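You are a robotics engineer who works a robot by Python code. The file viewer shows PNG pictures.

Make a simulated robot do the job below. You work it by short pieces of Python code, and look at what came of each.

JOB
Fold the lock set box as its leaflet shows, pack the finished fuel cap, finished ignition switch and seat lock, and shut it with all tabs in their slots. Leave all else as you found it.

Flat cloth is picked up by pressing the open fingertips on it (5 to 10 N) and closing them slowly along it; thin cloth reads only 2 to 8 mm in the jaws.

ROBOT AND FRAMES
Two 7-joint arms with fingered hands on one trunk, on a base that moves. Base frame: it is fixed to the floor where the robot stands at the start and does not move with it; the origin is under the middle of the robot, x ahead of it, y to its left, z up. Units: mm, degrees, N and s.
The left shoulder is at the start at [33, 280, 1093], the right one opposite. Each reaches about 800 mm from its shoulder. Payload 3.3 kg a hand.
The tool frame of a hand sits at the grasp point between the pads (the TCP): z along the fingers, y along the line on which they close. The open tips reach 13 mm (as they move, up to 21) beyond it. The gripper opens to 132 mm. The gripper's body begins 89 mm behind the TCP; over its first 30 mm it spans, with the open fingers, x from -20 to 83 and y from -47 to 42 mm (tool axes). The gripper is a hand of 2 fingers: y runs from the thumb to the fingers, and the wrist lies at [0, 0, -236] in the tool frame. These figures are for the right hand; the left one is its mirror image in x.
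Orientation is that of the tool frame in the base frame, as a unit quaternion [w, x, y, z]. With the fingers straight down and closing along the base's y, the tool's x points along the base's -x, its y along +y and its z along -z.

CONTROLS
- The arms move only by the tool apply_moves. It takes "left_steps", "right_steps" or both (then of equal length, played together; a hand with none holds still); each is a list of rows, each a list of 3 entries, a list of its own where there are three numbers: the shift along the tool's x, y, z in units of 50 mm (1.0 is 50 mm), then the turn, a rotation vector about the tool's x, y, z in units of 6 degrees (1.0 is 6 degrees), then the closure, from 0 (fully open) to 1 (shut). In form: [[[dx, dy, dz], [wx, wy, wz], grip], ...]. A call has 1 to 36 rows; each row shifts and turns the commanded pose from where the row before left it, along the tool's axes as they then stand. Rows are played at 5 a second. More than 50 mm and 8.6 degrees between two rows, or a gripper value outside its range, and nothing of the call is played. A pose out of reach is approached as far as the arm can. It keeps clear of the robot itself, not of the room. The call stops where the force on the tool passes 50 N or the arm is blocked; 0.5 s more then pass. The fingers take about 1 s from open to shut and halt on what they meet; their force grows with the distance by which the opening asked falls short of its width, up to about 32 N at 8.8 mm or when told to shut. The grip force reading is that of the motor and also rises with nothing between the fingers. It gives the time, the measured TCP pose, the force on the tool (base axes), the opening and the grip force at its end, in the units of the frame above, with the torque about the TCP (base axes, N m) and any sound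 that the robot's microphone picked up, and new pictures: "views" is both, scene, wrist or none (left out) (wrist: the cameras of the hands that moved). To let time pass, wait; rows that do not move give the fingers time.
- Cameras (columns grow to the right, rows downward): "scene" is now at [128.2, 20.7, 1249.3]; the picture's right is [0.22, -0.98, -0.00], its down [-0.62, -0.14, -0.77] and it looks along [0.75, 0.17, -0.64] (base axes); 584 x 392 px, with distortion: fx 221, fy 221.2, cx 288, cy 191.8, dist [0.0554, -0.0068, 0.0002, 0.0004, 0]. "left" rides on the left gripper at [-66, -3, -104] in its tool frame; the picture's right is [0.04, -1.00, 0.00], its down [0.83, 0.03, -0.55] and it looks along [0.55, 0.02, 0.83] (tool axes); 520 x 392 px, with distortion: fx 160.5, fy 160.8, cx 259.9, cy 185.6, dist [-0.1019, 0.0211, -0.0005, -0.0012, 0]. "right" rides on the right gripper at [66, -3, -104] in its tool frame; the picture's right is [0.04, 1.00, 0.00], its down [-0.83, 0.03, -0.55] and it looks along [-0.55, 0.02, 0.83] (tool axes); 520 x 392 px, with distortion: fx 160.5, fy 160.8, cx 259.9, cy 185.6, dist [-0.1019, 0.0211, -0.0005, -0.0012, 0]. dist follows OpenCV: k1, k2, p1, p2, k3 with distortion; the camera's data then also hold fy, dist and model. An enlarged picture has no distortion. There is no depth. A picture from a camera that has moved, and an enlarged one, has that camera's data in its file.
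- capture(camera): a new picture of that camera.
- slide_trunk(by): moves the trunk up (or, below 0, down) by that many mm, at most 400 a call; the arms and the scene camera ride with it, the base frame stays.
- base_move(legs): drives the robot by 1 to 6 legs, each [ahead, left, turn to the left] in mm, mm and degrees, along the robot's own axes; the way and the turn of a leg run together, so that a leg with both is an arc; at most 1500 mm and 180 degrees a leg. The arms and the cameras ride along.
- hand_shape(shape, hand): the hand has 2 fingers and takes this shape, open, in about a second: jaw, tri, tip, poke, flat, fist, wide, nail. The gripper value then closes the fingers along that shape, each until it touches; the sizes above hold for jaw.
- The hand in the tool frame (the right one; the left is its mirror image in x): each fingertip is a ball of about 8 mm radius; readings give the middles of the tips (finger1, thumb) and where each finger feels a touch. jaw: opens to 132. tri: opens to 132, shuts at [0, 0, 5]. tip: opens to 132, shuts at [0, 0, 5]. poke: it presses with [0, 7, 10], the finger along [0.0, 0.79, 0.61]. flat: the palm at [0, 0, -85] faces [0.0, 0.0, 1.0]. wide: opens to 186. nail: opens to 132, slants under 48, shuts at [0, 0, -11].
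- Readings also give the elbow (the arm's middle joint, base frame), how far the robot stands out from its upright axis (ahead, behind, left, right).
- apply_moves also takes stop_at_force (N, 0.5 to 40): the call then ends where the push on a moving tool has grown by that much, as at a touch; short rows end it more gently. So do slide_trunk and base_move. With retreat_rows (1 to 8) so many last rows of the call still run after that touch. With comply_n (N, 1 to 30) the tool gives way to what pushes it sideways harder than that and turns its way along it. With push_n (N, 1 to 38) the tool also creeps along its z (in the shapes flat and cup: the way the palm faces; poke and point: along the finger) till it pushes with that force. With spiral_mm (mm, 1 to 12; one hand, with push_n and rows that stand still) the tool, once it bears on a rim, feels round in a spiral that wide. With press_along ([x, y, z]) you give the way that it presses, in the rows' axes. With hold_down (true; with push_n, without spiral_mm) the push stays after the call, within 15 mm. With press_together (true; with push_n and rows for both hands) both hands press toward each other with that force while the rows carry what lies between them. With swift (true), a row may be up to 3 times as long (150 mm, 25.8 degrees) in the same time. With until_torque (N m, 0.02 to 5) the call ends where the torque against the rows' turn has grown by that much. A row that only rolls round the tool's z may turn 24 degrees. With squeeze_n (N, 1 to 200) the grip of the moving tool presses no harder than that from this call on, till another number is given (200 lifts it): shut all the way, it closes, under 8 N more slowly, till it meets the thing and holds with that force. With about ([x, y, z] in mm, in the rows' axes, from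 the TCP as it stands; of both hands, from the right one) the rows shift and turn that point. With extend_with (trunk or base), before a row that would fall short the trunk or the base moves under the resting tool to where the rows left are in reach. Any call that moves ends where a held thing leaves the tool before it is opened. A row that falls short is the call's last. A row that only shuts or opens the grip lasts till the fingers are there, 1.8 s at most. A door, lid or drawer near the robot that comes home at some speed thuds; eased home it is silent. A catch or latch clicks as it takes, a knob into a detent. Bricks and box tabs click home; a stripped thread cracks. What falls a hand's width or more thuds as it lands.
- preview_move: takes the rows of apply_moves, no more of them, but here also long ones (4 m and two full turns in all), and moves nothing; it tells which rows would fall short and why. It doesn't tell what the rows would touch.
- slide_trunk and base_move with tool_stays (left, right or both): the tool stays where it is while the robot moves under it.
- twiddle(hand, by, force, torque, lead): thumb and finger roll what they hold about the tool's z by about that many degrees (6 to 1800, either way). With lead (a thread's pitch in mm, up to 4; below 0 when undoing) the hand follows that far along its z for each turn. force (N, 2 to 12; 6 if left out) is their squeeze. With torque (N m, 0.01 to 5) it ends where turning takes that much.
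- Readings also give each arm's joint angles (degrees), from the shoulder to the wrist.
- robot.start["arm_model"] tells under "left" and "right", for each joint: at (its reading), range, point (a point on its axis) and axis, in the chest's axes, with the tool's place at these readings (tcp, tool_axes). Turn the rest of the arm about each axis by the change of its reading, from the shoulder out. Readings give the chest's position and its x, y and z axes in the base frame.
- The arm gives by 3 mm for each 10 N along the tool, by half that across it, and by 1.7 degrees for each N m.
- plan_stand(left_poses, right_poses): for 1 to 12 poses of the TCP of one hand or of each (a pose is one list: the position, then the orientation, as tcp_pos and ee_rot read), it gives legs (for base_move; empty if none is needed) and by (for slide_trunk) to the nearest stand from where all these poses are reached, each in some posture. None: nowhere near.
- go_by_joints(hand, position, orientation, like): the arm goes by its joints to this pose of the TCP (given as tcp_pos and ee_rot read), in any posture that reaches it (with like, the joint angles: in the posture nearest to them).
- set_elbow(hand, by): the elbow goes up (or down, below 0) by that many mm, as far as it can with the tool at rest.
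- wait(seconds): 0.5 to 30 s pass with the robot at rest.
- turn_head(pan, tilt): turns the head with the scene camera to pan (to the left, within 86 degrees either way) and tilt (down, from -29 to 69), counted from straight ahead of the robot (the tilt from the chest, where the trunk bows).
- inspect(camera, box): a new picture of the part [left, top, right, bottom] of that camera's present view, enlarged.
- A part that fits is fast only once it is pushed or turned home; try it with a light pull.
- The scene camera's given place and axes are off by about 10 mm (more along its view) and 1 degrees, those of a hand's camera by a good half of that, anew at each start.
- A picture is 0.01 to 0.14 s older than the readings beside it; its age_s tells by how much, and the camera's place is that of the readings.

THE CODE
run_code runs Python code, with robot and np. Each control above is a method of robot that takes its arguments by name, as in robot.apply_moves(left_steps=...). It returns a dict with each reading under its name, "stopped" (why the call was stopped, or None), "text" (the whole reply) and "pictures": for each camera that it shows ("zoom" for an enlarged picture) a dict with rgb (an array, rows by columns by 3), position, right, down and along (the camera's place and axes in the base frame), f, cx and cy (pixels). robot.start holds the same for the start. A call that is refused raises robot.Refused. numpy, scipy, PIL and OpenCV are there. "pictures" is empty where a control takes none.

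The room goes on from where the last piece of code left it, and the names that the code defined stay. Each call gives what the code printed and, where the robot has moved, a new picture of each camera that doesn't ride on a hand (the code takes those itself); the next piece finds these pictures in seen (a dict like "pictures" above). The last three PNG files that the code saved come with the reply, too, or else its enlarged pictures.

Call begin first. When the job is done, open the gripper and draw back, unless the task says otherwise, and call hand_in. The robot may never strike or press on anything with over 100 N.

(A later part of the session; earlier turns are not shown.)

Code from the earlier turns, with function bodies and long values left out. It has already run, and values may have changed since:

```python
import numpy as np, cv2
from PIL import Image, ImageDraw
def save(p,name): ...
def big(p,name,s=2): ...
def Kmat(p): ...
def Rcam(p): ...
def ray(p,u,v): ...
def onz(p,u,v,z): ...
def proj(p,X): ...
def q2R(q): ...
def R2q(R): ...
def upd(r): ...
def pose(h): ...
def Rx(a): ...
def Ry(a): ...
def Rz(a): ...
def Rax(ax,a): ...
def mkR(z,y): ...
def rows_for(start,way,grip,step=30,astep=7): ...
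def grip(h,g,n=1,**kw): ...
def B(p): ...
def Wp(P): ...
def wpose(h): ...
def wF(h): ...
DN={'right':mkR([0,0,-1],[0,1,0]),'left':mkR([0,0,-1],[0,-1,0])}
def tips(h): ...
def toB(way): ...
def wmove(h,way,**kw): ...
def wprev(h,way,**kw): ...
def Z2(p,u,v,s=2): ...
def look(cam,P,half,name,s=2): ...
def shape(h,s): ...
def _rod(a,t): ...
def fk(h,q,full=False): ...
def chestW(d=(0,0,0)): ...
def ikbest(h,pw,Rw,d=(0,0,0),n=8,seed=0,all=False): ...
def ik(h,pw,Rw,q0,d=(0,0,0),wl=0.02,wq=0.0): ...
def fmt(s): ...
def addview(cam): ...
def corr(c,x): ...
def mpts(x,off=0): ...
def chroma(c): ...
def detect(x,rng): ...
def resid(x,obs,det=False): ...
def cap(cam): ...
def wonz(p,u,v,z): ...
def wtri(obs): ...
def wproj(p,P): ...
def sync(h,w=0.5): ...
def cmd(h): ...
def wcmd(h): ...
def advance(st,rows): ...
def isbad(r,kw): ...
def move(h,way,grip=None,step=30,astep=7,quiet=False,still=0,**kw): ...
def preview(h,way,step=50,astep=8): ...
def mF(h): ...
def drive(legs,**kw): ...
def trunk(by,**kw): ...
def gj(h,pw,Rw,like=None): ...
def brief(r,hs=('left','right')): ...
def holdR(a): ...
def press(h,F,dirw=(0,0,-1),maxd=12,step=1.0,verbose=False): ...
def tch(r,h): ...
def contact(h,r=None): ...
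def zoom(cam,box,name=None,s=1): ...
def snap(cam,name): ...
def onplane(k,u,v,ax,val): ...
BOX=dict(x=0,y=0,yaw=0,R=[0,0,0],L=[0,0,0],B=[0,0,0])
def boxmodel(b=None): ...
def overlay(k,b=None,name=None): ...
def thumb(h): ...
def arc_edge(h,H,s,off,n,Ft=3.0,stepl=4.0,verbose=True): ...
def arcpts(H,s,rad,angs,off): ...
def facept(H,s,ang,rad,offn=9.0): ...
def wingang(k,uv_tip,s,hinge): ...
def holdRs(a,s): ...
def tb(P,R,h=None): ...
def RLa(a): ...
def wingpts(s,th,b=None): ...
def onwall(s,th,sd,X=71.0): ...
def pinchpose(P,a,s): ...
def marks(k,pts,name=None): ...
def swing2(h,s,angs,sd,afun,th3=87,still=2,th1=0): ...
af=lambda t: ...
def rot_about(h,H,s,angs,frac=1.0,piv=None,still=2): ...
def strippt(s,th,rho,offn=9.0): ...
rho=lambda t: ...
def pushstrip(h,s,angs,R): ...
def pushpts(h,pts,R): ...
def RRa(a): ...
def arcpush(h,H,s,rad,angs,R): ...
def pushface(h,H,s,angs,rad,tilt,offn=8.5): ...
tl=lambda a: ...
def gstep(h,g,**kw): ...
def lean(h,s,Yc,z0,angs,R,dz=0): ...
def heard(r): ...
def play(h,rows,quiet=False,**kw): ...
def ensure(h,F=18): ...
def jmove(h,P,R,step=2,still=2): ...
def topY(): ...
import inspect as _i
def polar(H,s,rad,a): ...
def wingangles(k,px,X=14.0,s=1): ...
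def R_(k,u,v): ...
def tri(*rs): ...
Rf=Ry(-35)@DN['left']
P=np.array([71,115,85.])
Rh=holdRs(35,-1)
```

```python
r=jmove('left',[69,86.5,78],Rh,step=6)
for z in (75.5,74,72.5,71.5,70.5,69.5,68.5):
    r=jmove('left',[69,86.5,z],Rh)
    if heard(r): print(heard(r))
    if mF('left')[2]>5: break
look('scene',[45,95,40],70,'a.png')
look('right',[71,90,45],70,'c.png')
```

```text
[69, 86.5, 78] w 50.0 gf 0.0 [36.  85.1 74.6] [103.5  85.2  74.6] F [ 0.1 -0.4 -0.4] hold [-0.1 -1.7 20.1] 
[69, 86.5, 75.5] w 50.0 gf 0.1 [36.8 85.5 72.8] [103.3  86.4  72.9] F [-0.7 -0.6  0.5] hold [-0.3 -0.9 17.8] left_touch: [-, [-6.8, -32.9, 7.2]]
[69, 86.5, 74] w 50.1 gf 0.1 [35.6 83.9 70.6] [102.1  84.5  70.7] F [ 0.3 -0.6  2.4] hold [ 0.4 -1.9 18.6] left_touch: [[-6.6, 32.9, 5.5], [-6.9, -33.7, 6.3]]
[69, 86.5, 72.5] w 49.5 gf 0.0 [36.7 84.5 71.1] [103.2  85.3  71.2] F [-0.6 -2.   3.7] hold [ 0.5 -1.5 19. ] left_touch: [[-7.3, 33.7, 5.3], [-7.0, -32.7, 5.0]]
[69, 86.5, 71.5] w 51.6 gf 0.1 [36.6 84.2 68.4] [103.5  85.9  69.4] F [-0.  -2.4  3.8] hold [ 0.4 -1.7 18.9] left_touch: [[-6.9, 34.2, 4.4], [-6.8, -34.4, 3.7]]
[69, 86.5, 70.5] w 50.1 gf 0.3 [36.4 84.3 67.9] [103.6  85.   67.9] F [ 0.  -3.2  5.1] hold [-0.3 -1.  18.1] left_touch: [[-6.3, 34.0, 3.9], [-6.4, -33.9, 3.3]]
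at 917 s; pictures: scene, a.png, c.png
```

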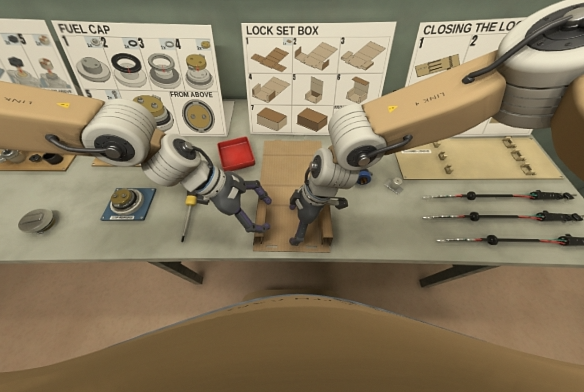

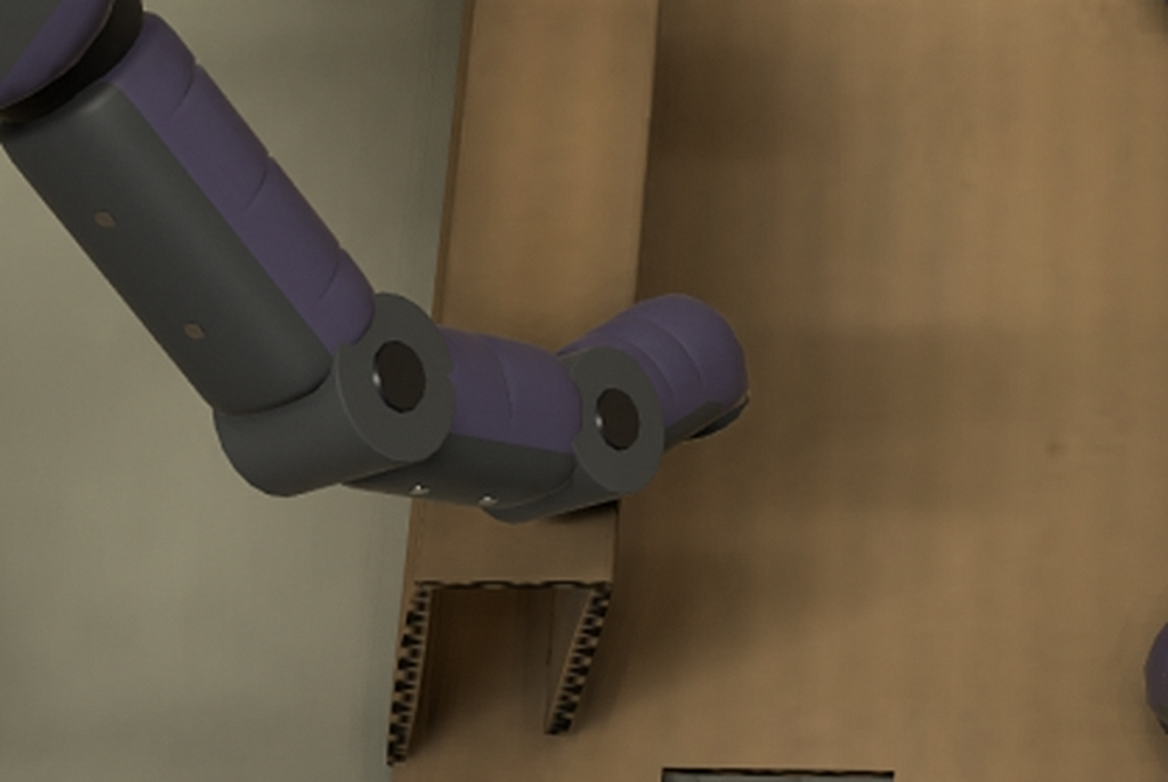

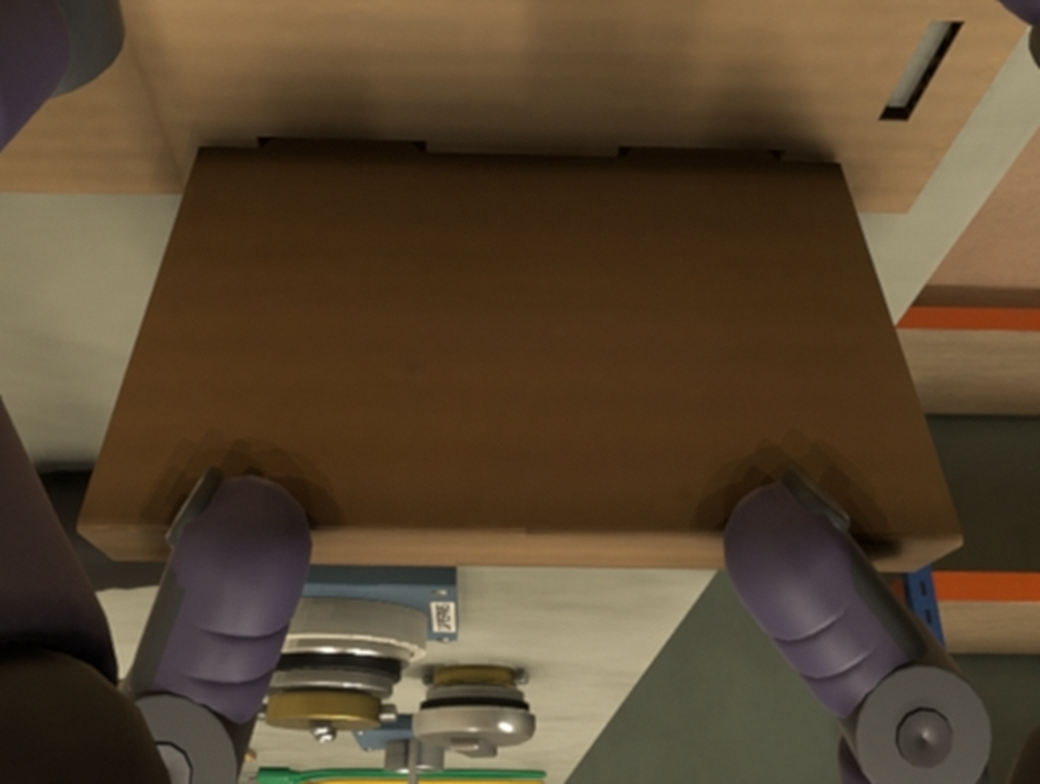

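```python
for y in (88.5,90.5,92.5):
    r=jmove('left',[69,y,70.3],Rh)
    if heard(r): print(heard(r))
look('scene',[45,95,40],70,'a.png')
look('right',[71,90,45],70,'c.png')
```

```text
[69, 88.5, 70.3] w 50.1 gf 0.0 [35.8 84.4 68.8] [103.   85.1  69. ] F [ 0.4 -4.   6. ] hold [ 0.2 -0.9 18.8] left_touch: [[-5.6, 33.9, 3.9], [-5.9, -32.6, 4.7]]
  >> ['heard: click, click']
[69, 90.5, 70.3] w 51.5 gf 0.1 [36.1 86.2 68.2] [102.5  86.7  69.8] F [ 0.1 -4.3  5.2] hold [ 0.3 -0.5 18.9] left_touch: [[-6.6, 35.2, 2.5], [-6.1, -34.2, 4.0]]
['heard: click, click']
  >> ['heard: click, click']
[69, 92.5, 70.3] w 49.3 gf 0.0 [36.2 86.9 68.3] [102.5  87.7  69.6] F [-0.1 -3.9  5.2] hold [ 0.2 -0.7 18.8] left_touch: [[-5.7, 34.7, 2.9], [-5.3, -33.6, 4.1]]
['heard: click, click']
at 919 s; pictures: scene, a.png, c.png
```

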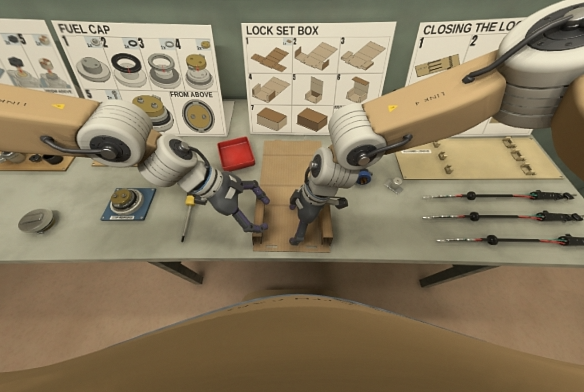

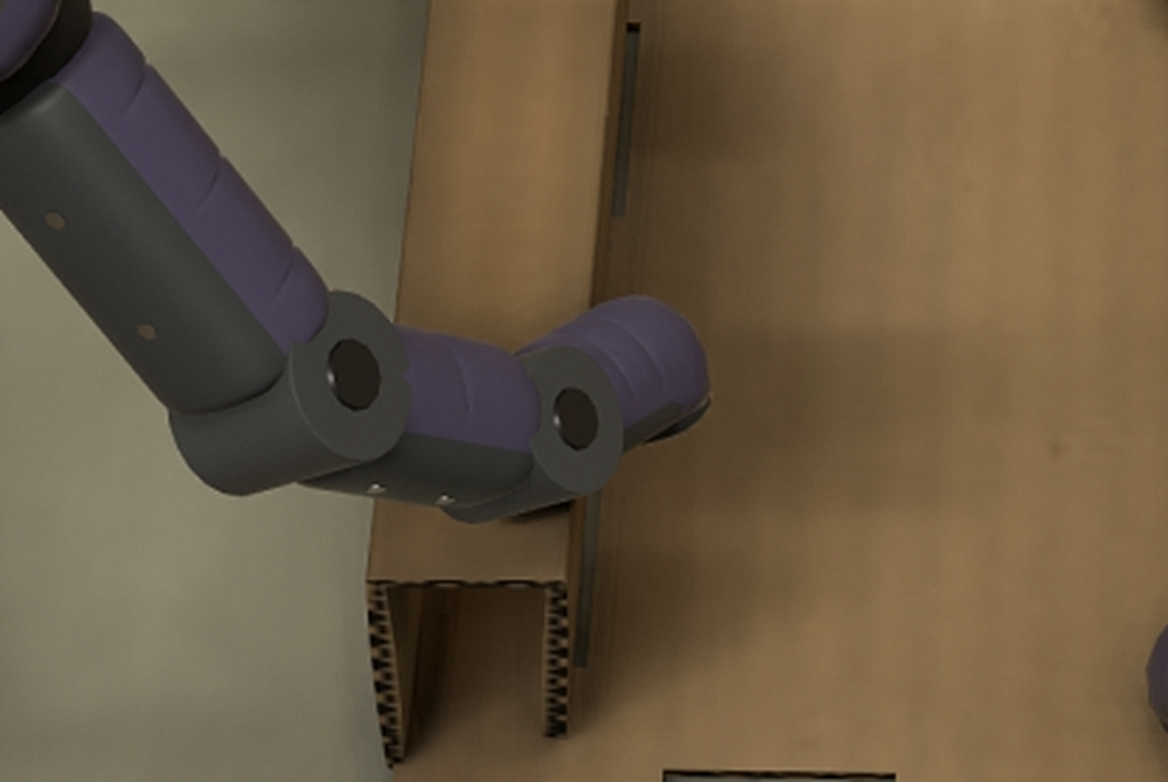

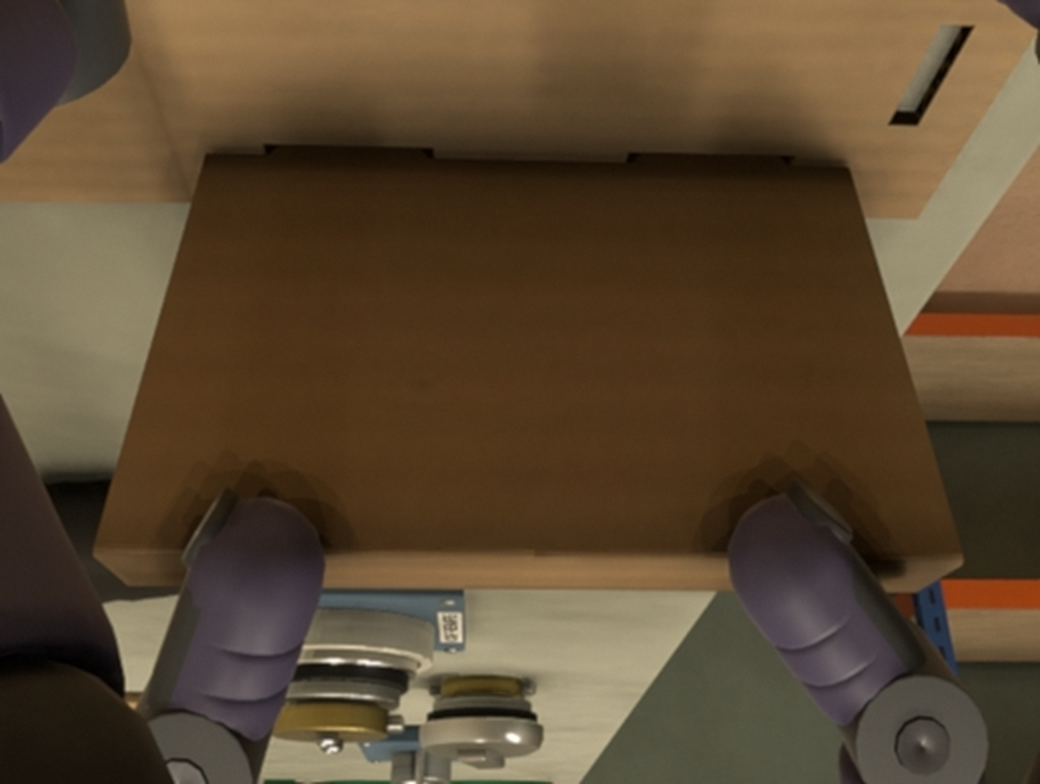

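```python
for y in (94.5,96.5,98):
    r=jmove('left',[69,y,70.0],Rh)
    if heard(r): print(heard(r))
BOX['L']=[92,88,92]
look('scene',[45,95,40],70,'a.png'); overlay('a')
look('right',[71,90,45],70,'c.png')
```

```text
>> ['heard: click, click, click, click']
[69, 94.5, 70.0] w 51.3 gf 0.1 [37.  91.3 66. ] [103.5  90.5  67.8] F [-0.6 -3.5  4.8] hold [ 0.2 -1.1 18.5] left_touch: [[-7.2, 34.4, 3.2], [-5.6, -33.9, 3.4]]
['heard: click, click, click, click']
  >> ['heard: click, click']
[69, 96.5, 70.0] w 49.7 gf 0.1 [36.7 92.7 66.6] [103.3  92.8  68.6] F [-0.4 -3.4  5.2] hold [ 0.5 -1.1 18.9] left_touch: [[-6.9, 35.3, 1.8], [-5.5, -34.3, 2.3]]
['heard: click, click']
  >> ['heard: click, click']
[69, 98, 70.0] w 50.7 gf 0.0 [36.3 94.7 67.2] [102.8  94.5  68.6] F [-0.2 -3.   4.4] hold [ 0.5 -0.6 18.8] left_touch: [[-7.1, 35.4, 2.0], [-7.2, -34.3, 2.4]]
['heard: click, click']
at 922 s; pictures: scene, a.png, c.png
```

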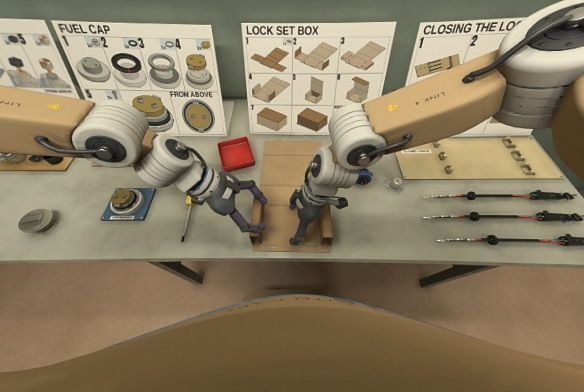

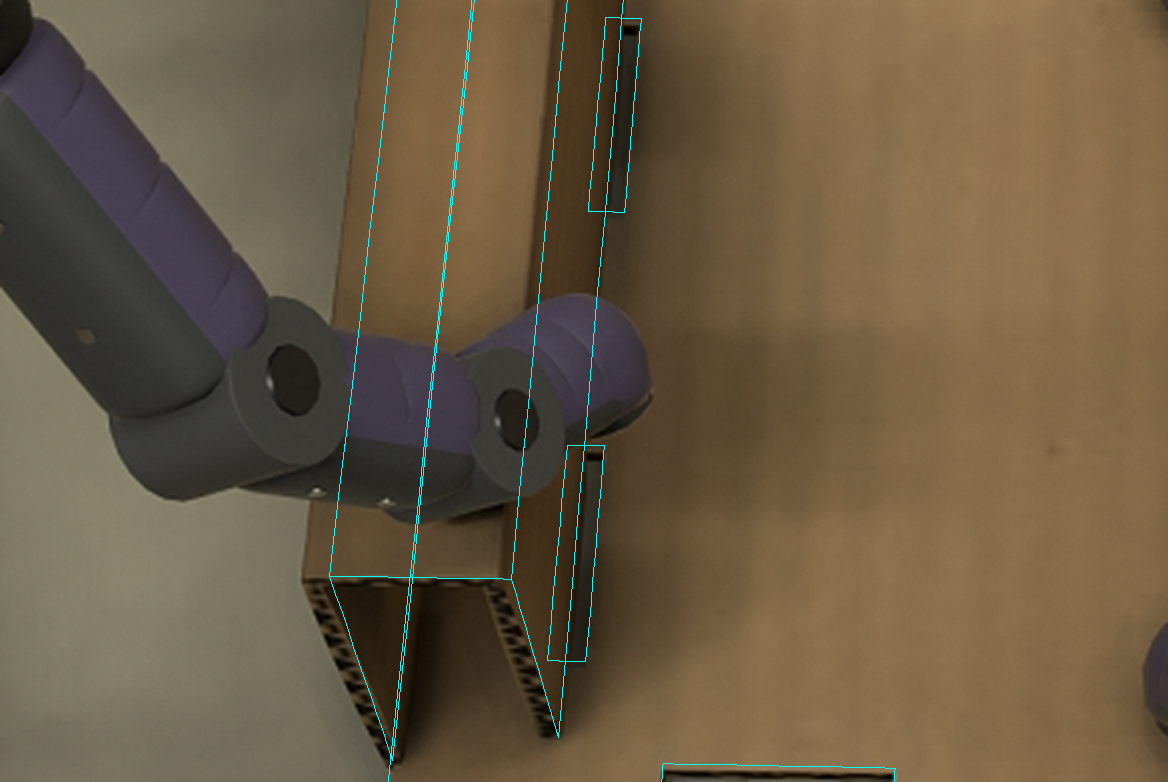

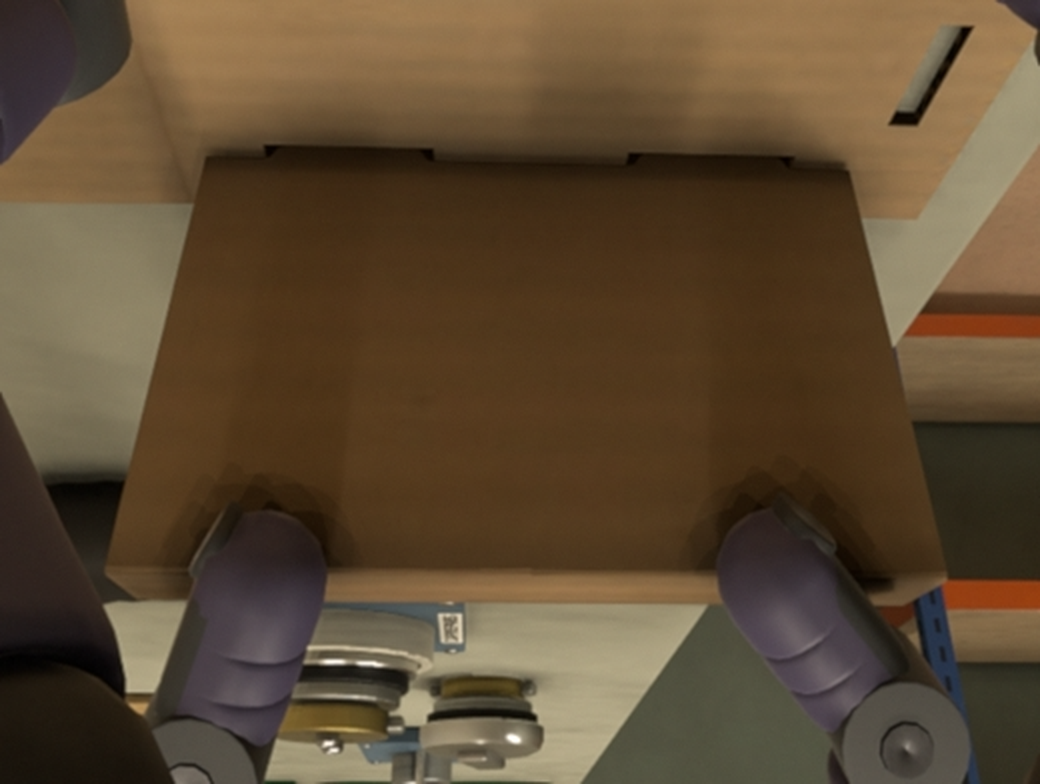

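```python
r=jmove('left',[69,94.5,70.5],Rh)
r=jmove('left',[69,92,74],Rh)
r=jmove('left',[69,92,90],Rh,step=6)
r=wmove('left',[([69,150,150],holdRs(25,-1))],still=2,quiet=True); print(heard(r))
r=upd(robot.wait(seconds=3))
BOX['L']=[90,90,90]
look('scene',[45,25,30],125,'a.png'); overlay('a')
look('right',[71,100,30],70,'c.png')
```

```text
[69, 94.5, 70.5] w 49.8 gf 0.0 [35.5 92.8 67.3] [102.1  92.7  68.6] F [-0.1 -0.6  0.5] hold [-0.4 -1.4 18. ] left_touch: [-, [-8.4, -35.3, 0.9]]
[69, 92, 74] w 50.1 gf 0.1 [36.5 90.  70.1] [103.1  89.9  71.4] F [ 0.2 -0.4 -0.1] hold [-0.2 -2.  19.1] 
[69, 92, 90] w 50.1 gf 0.1 [36.5 89.6 87.9] [103.1  89.7  89.2] F [0.2 0.1 0.2] hold [ 0.2 -2.  19.1] 
[]
at 931 s; pictures: scene, a.png, c.png
```

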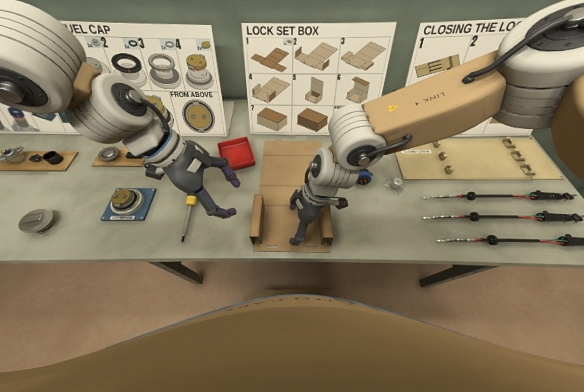

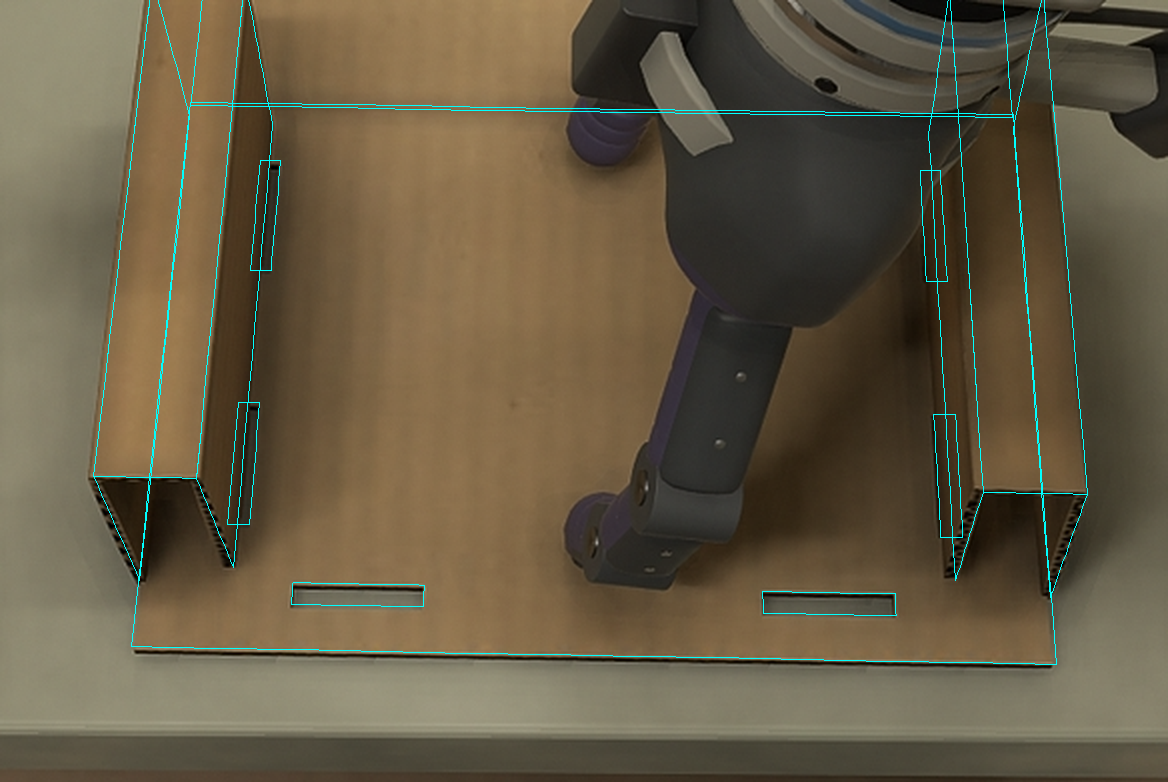

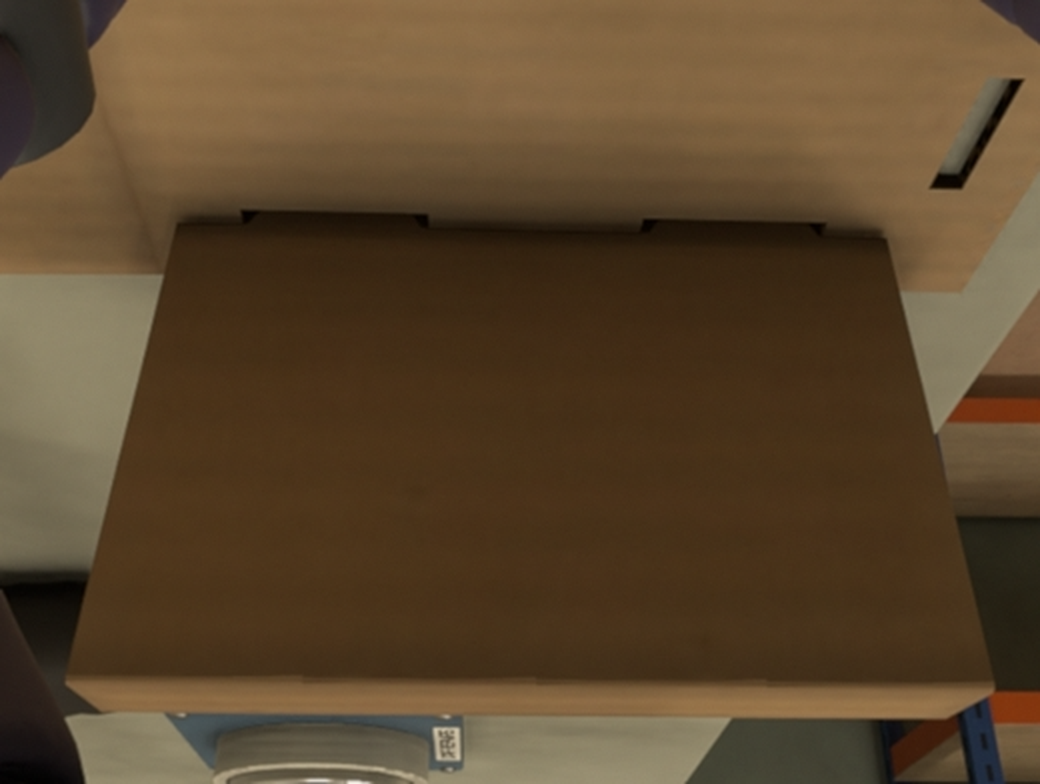

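```python
zoom('scene',[240,20,395,140]) if 0 else None
p=robot.inspect(camera='scene',box=[236,18,396,140])['pictures']['zoom']; Image.fromarray(p['rgb']).resize((1168,int(1168*p['rgb'].shape[0]/p['rgb'].shape[1])),Image.LANCZOS).save('c.png')
shape('left','poke')
R=RLa(22)
x=wprev('left',[tb([200,170,120],R),tb([245,140,60],R),tb([245,135,10],R)])
look('scene',[250,100,0],130,'a.png'); overlay('a')
```

```text
every row is in reach
left fingertips at the last pose, as now bent (base frame): [[825.0, 226.0, 846.0], [825.0, 219.0, 812.0]]
at 932 s; pictures: scene, c.png, a.png
```

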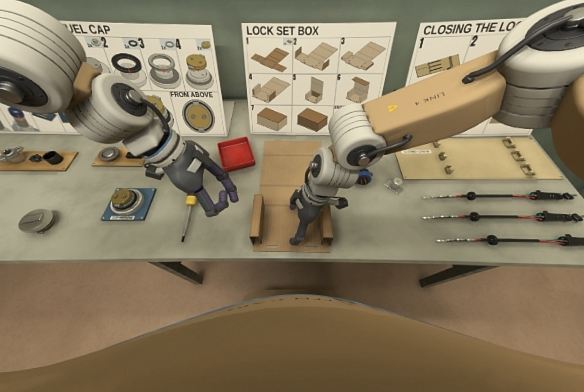

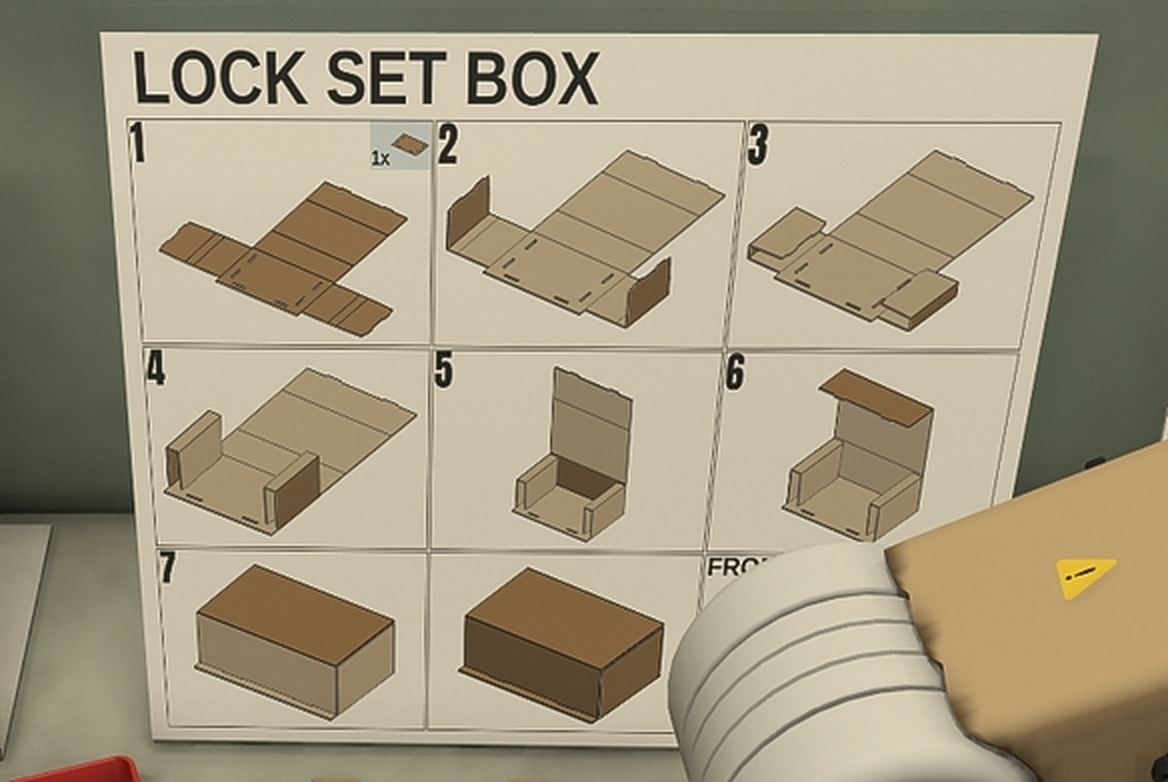

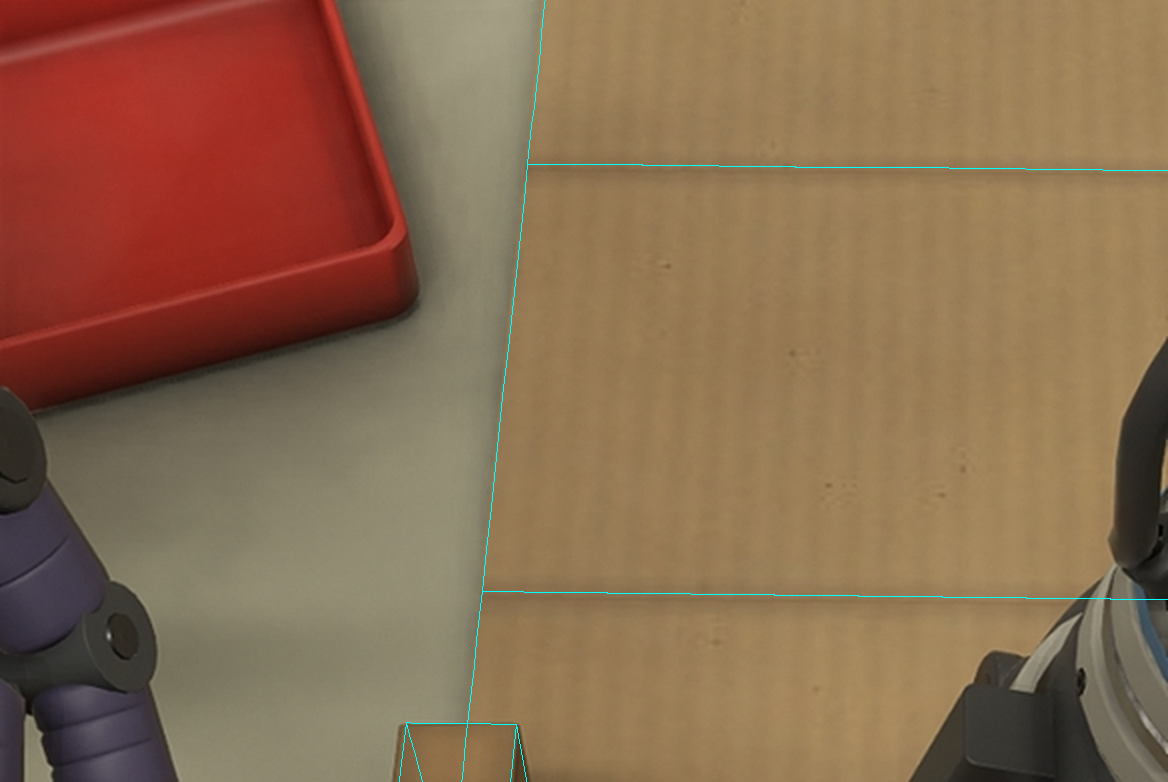

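```python
print(onplane('a',410,312,2,0),onplane('a',30,412,2,0))
press('right',26,step=1.0)
XT=228
r=wmove('left',[tb([200,170,120],R),tb([XT,140,60],R),tb([XT,140,16],R)],still=2,quiet=True); print(thumb('left'),mF('left'),r['stopped'],mF('right'))
press('left',2.5,step=1.5); print(thumb('left'),tch(r,'left'))
look('scene',[230,130,0],70,'a.png'); overlay('a')
look('left',[230,120,0],50,'b.png')
```

```text
[272.1 140.1   0. ] [244.1 221.2   0. ]
R t 934.5 W [69.  22.3 17.2] z [-0.01, 0.29, -0.96] y [-1.0, -0.0, 0.01] F [ 0.4 -3.8 27.3] w 79.3 gf 0.0 J [91, 2, -119, 97, -44, -4, 4] tips [21.  23.7 12.6] [117.   24.   11.3]
   > right_touch: [[5.2, 50.1, 15.0], [4.6, -52.3, 13.0]]
[230.2 138.   17.8] [ 0.2 -0.1 -0.5] None [-0.8 -3.  27.7]
L t 944.5 W [228.8 141.9  11.6] z [0.01, -0.38, -0.93] y [0.0, -0.93, 0.38] F [ 0.3 -0.1  2.3] w 0.2 gf 0.0 J [84, 13, -114, 57, -48, 22, 51] tips [228.2 144.1  45.6] [228.9 138.6   8.1]
   > left_touch: [-, [-0.1, -2.1, 12.3]]
   > right_touch: [[5.6, 50.0, 14.0], [5.2, -53.0, 13.2]]
[228.9 138.6   8.1]
at 945 s; pictures: scene, a.png, b.png
```

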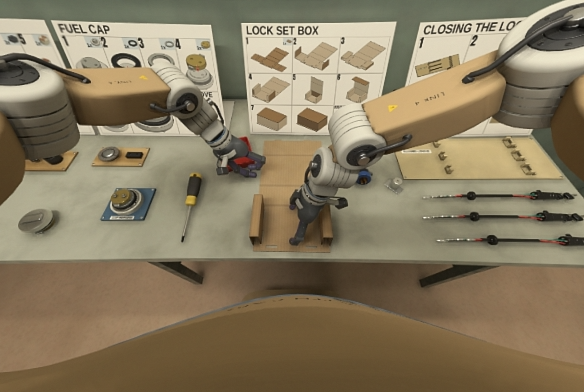

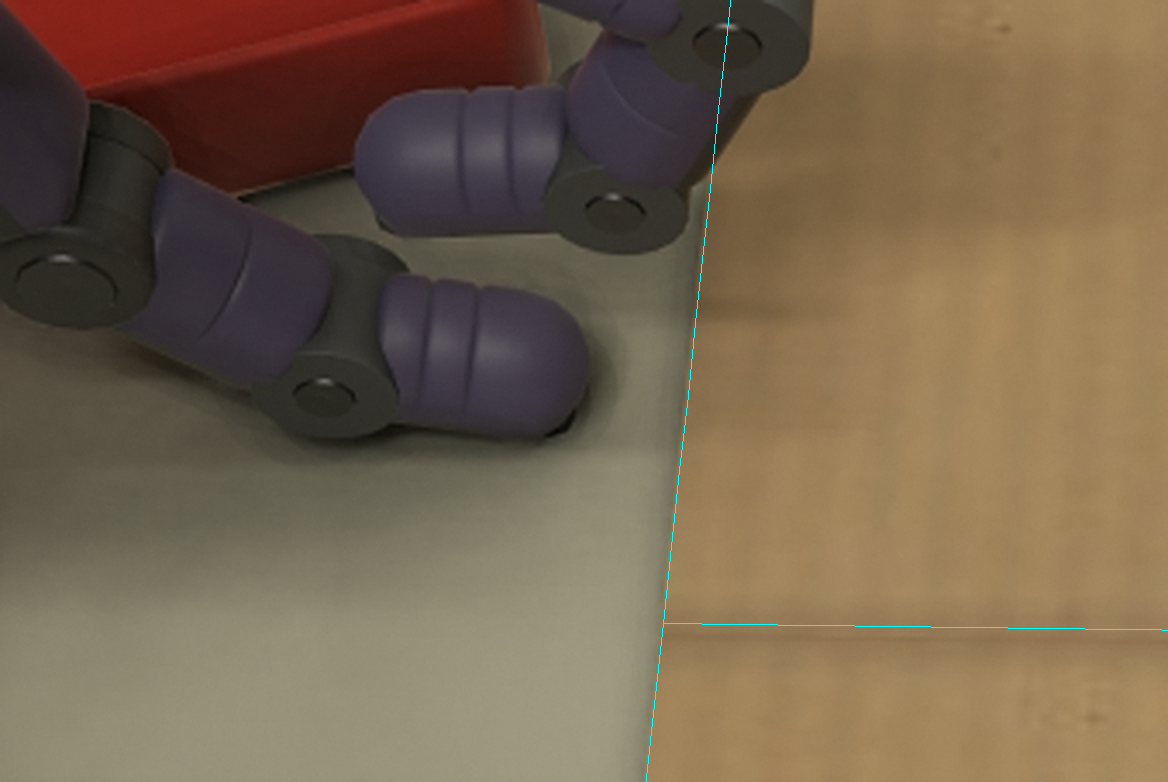

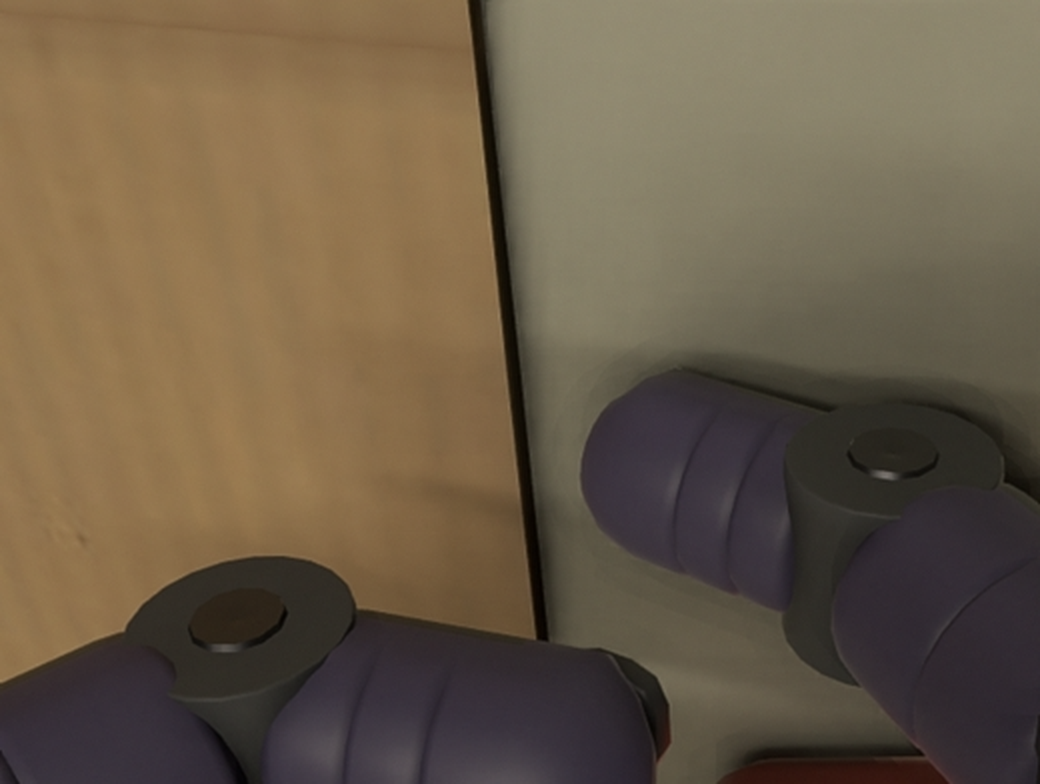

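```python
p0,_=wcmd('left'); print(p0)
for dy in (6,9,11,12.5,14,15,16,17):
    r=wmove('left',[(p0+[0,-dy,0],R)],still=2,quiet=True); print(dy,thumb('left'),mF('left'),'hold',mF('right'),tch(r,'left'))
    if mF('left')[1]>5.5: break
look('scene',[230,120,0],70,'a.png'); overlay('a')
look('left',[230,120,0],50,'b.png')
```

```text
[228.  141.8   8.9]
6 [227.8 133.4   9. ] [-0.3  1.5  4.4] hold [ 0.2 -2.9 26.9] left_touch: [-, [-1.3, -0.7, 12.2]]
9 [228.5 133.2   7.9] [-0.4  1.9  5. ] hold [-0.6 -3.3 26.9] left_touch: [-, [-1.1, -3.1, 12.7]]
11 [229.5 131.8   8.8] [-0.5  2.2  6.3] hold [ 0.2 -3.  26.5] left_touch: [-, [-0.5, -2.9, 11.7]]
12.5 [229.4 127.4   8.4] [0.  2.7 7. ] hold [ 0.1 -2.7 26.7] left_touch: [-, [-1.9, 0.1, 13.9]]
14 [230.5 128.2   7.9] [0.  2.2 6.6] hold [ 0.3 -3.2 27. ] left_touch: [-, [-0.8, -1.2, 13.0]]
15 [229.9 127.9   8.8] [0.4 2.1 5.5] hold [ 0.2 -3.3 27.1] left_touch: [-, [0.1, -4.7, 12.4]]
16 [229.8 127.5   8.3] [-0.3  2.9  6.1] hold [ 0.6 -3.4 27.2] left_touch: [-, [-0.7, -2.1, 14.2]]
17 [230.1 125.    9.2] [1.3 4.7 7. ] hold [-0.3 -3.4 27.5] left_touch: [-, [-0.6, 0.9, 13.1]]
at 951 s; pictures: scene, a.png, b.png
```

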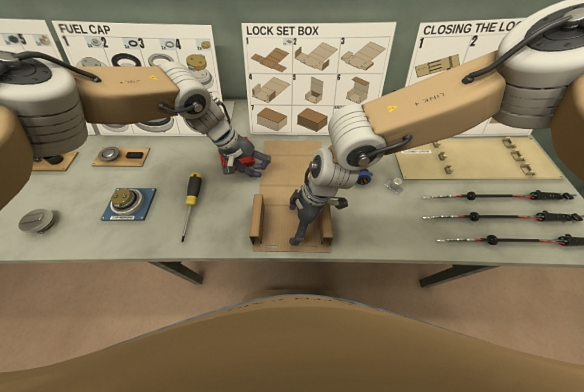

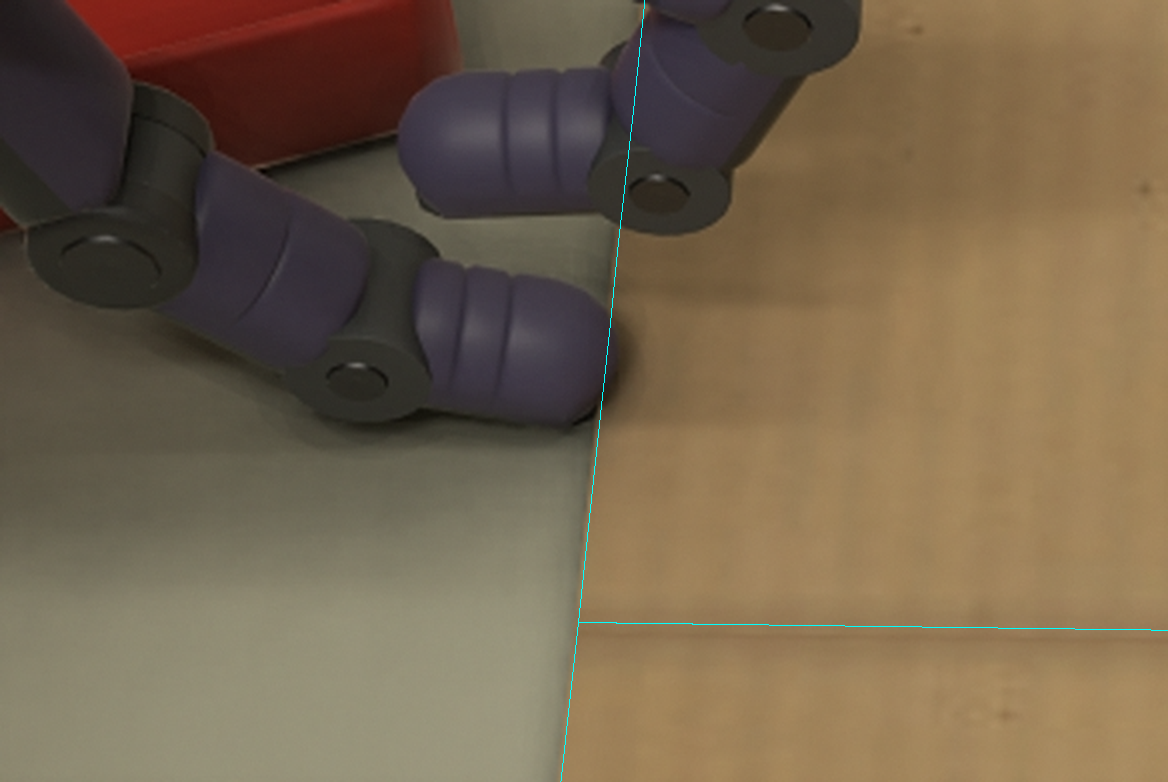

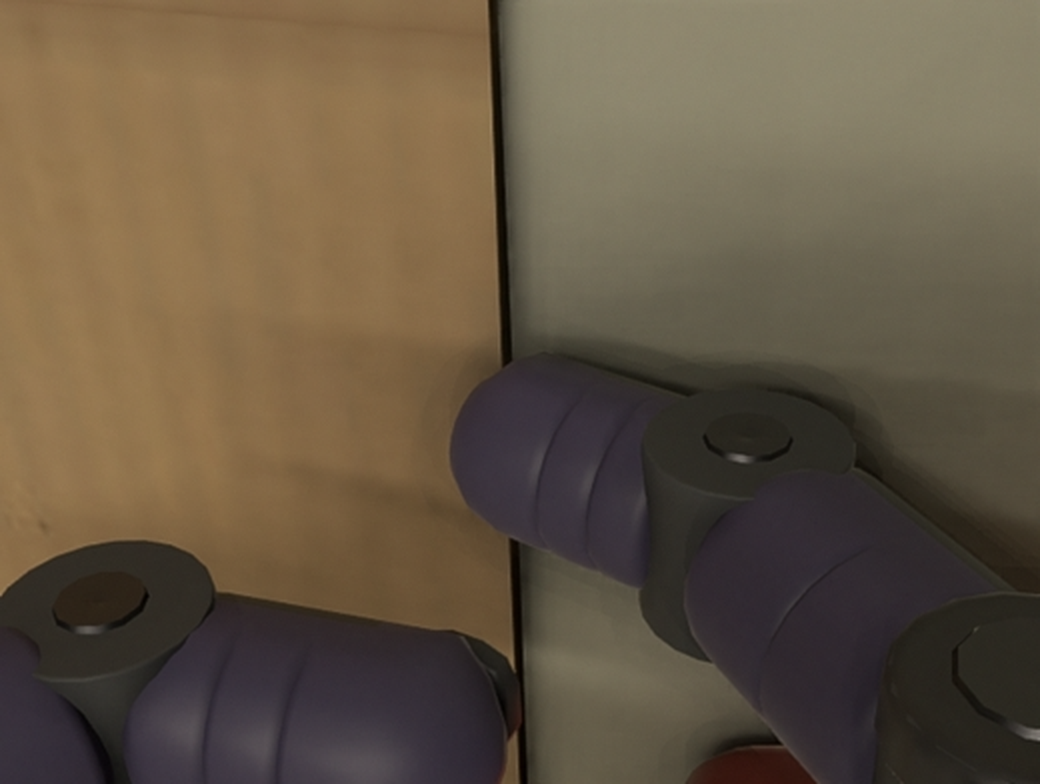

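```python
for dy in (18,19):
    r=wmove('left',[(p0+[0,-dy,0],R)],still=2,quiet=True); print(dy,thumb('left'),mF('left'),'hold',mF('right'),tch(r,'left'))
    if mF('left')[1]>8: break
p1=p0+[0,-dy,2.0]
def arcB(b,rad=100.5): return np.array([rad*(np.cos(np.radians(b))-1),0,rad*np.sin(np.radians(b))])
r=wmove('left',[(p1+arcB(b),R) for b in (1,3,6,9,12,15)],still=2,quiet=True,step=8); print(thumb('left'),mF('left'),'hold',mF('right'),tch(r,'left'))
look('scene',[200,80,20],150,'a.png'); overlay('a')
look('left',[230,120,25],60,'b.png')
```

```text
18 [230.1 124.9   8.8] [-0.   5.6  7.7] hold [-0.1 -3.8 26.4] left_touch: [-, [-0.8, 0.3, 12.9]]
19 [229.6 126.6   9. ] [1.3 6.5 7.7] hold [ 0.2 -3.7 26.8] left_touch: [-, [-1.0, 0.5, 13.4]]
[226.1 122.2  33.8] [-0.3 -0.3  0.2] hold [ 0.3 -3.1 26.9]
at 954 s; pictures: scene, a.png, b.png
```

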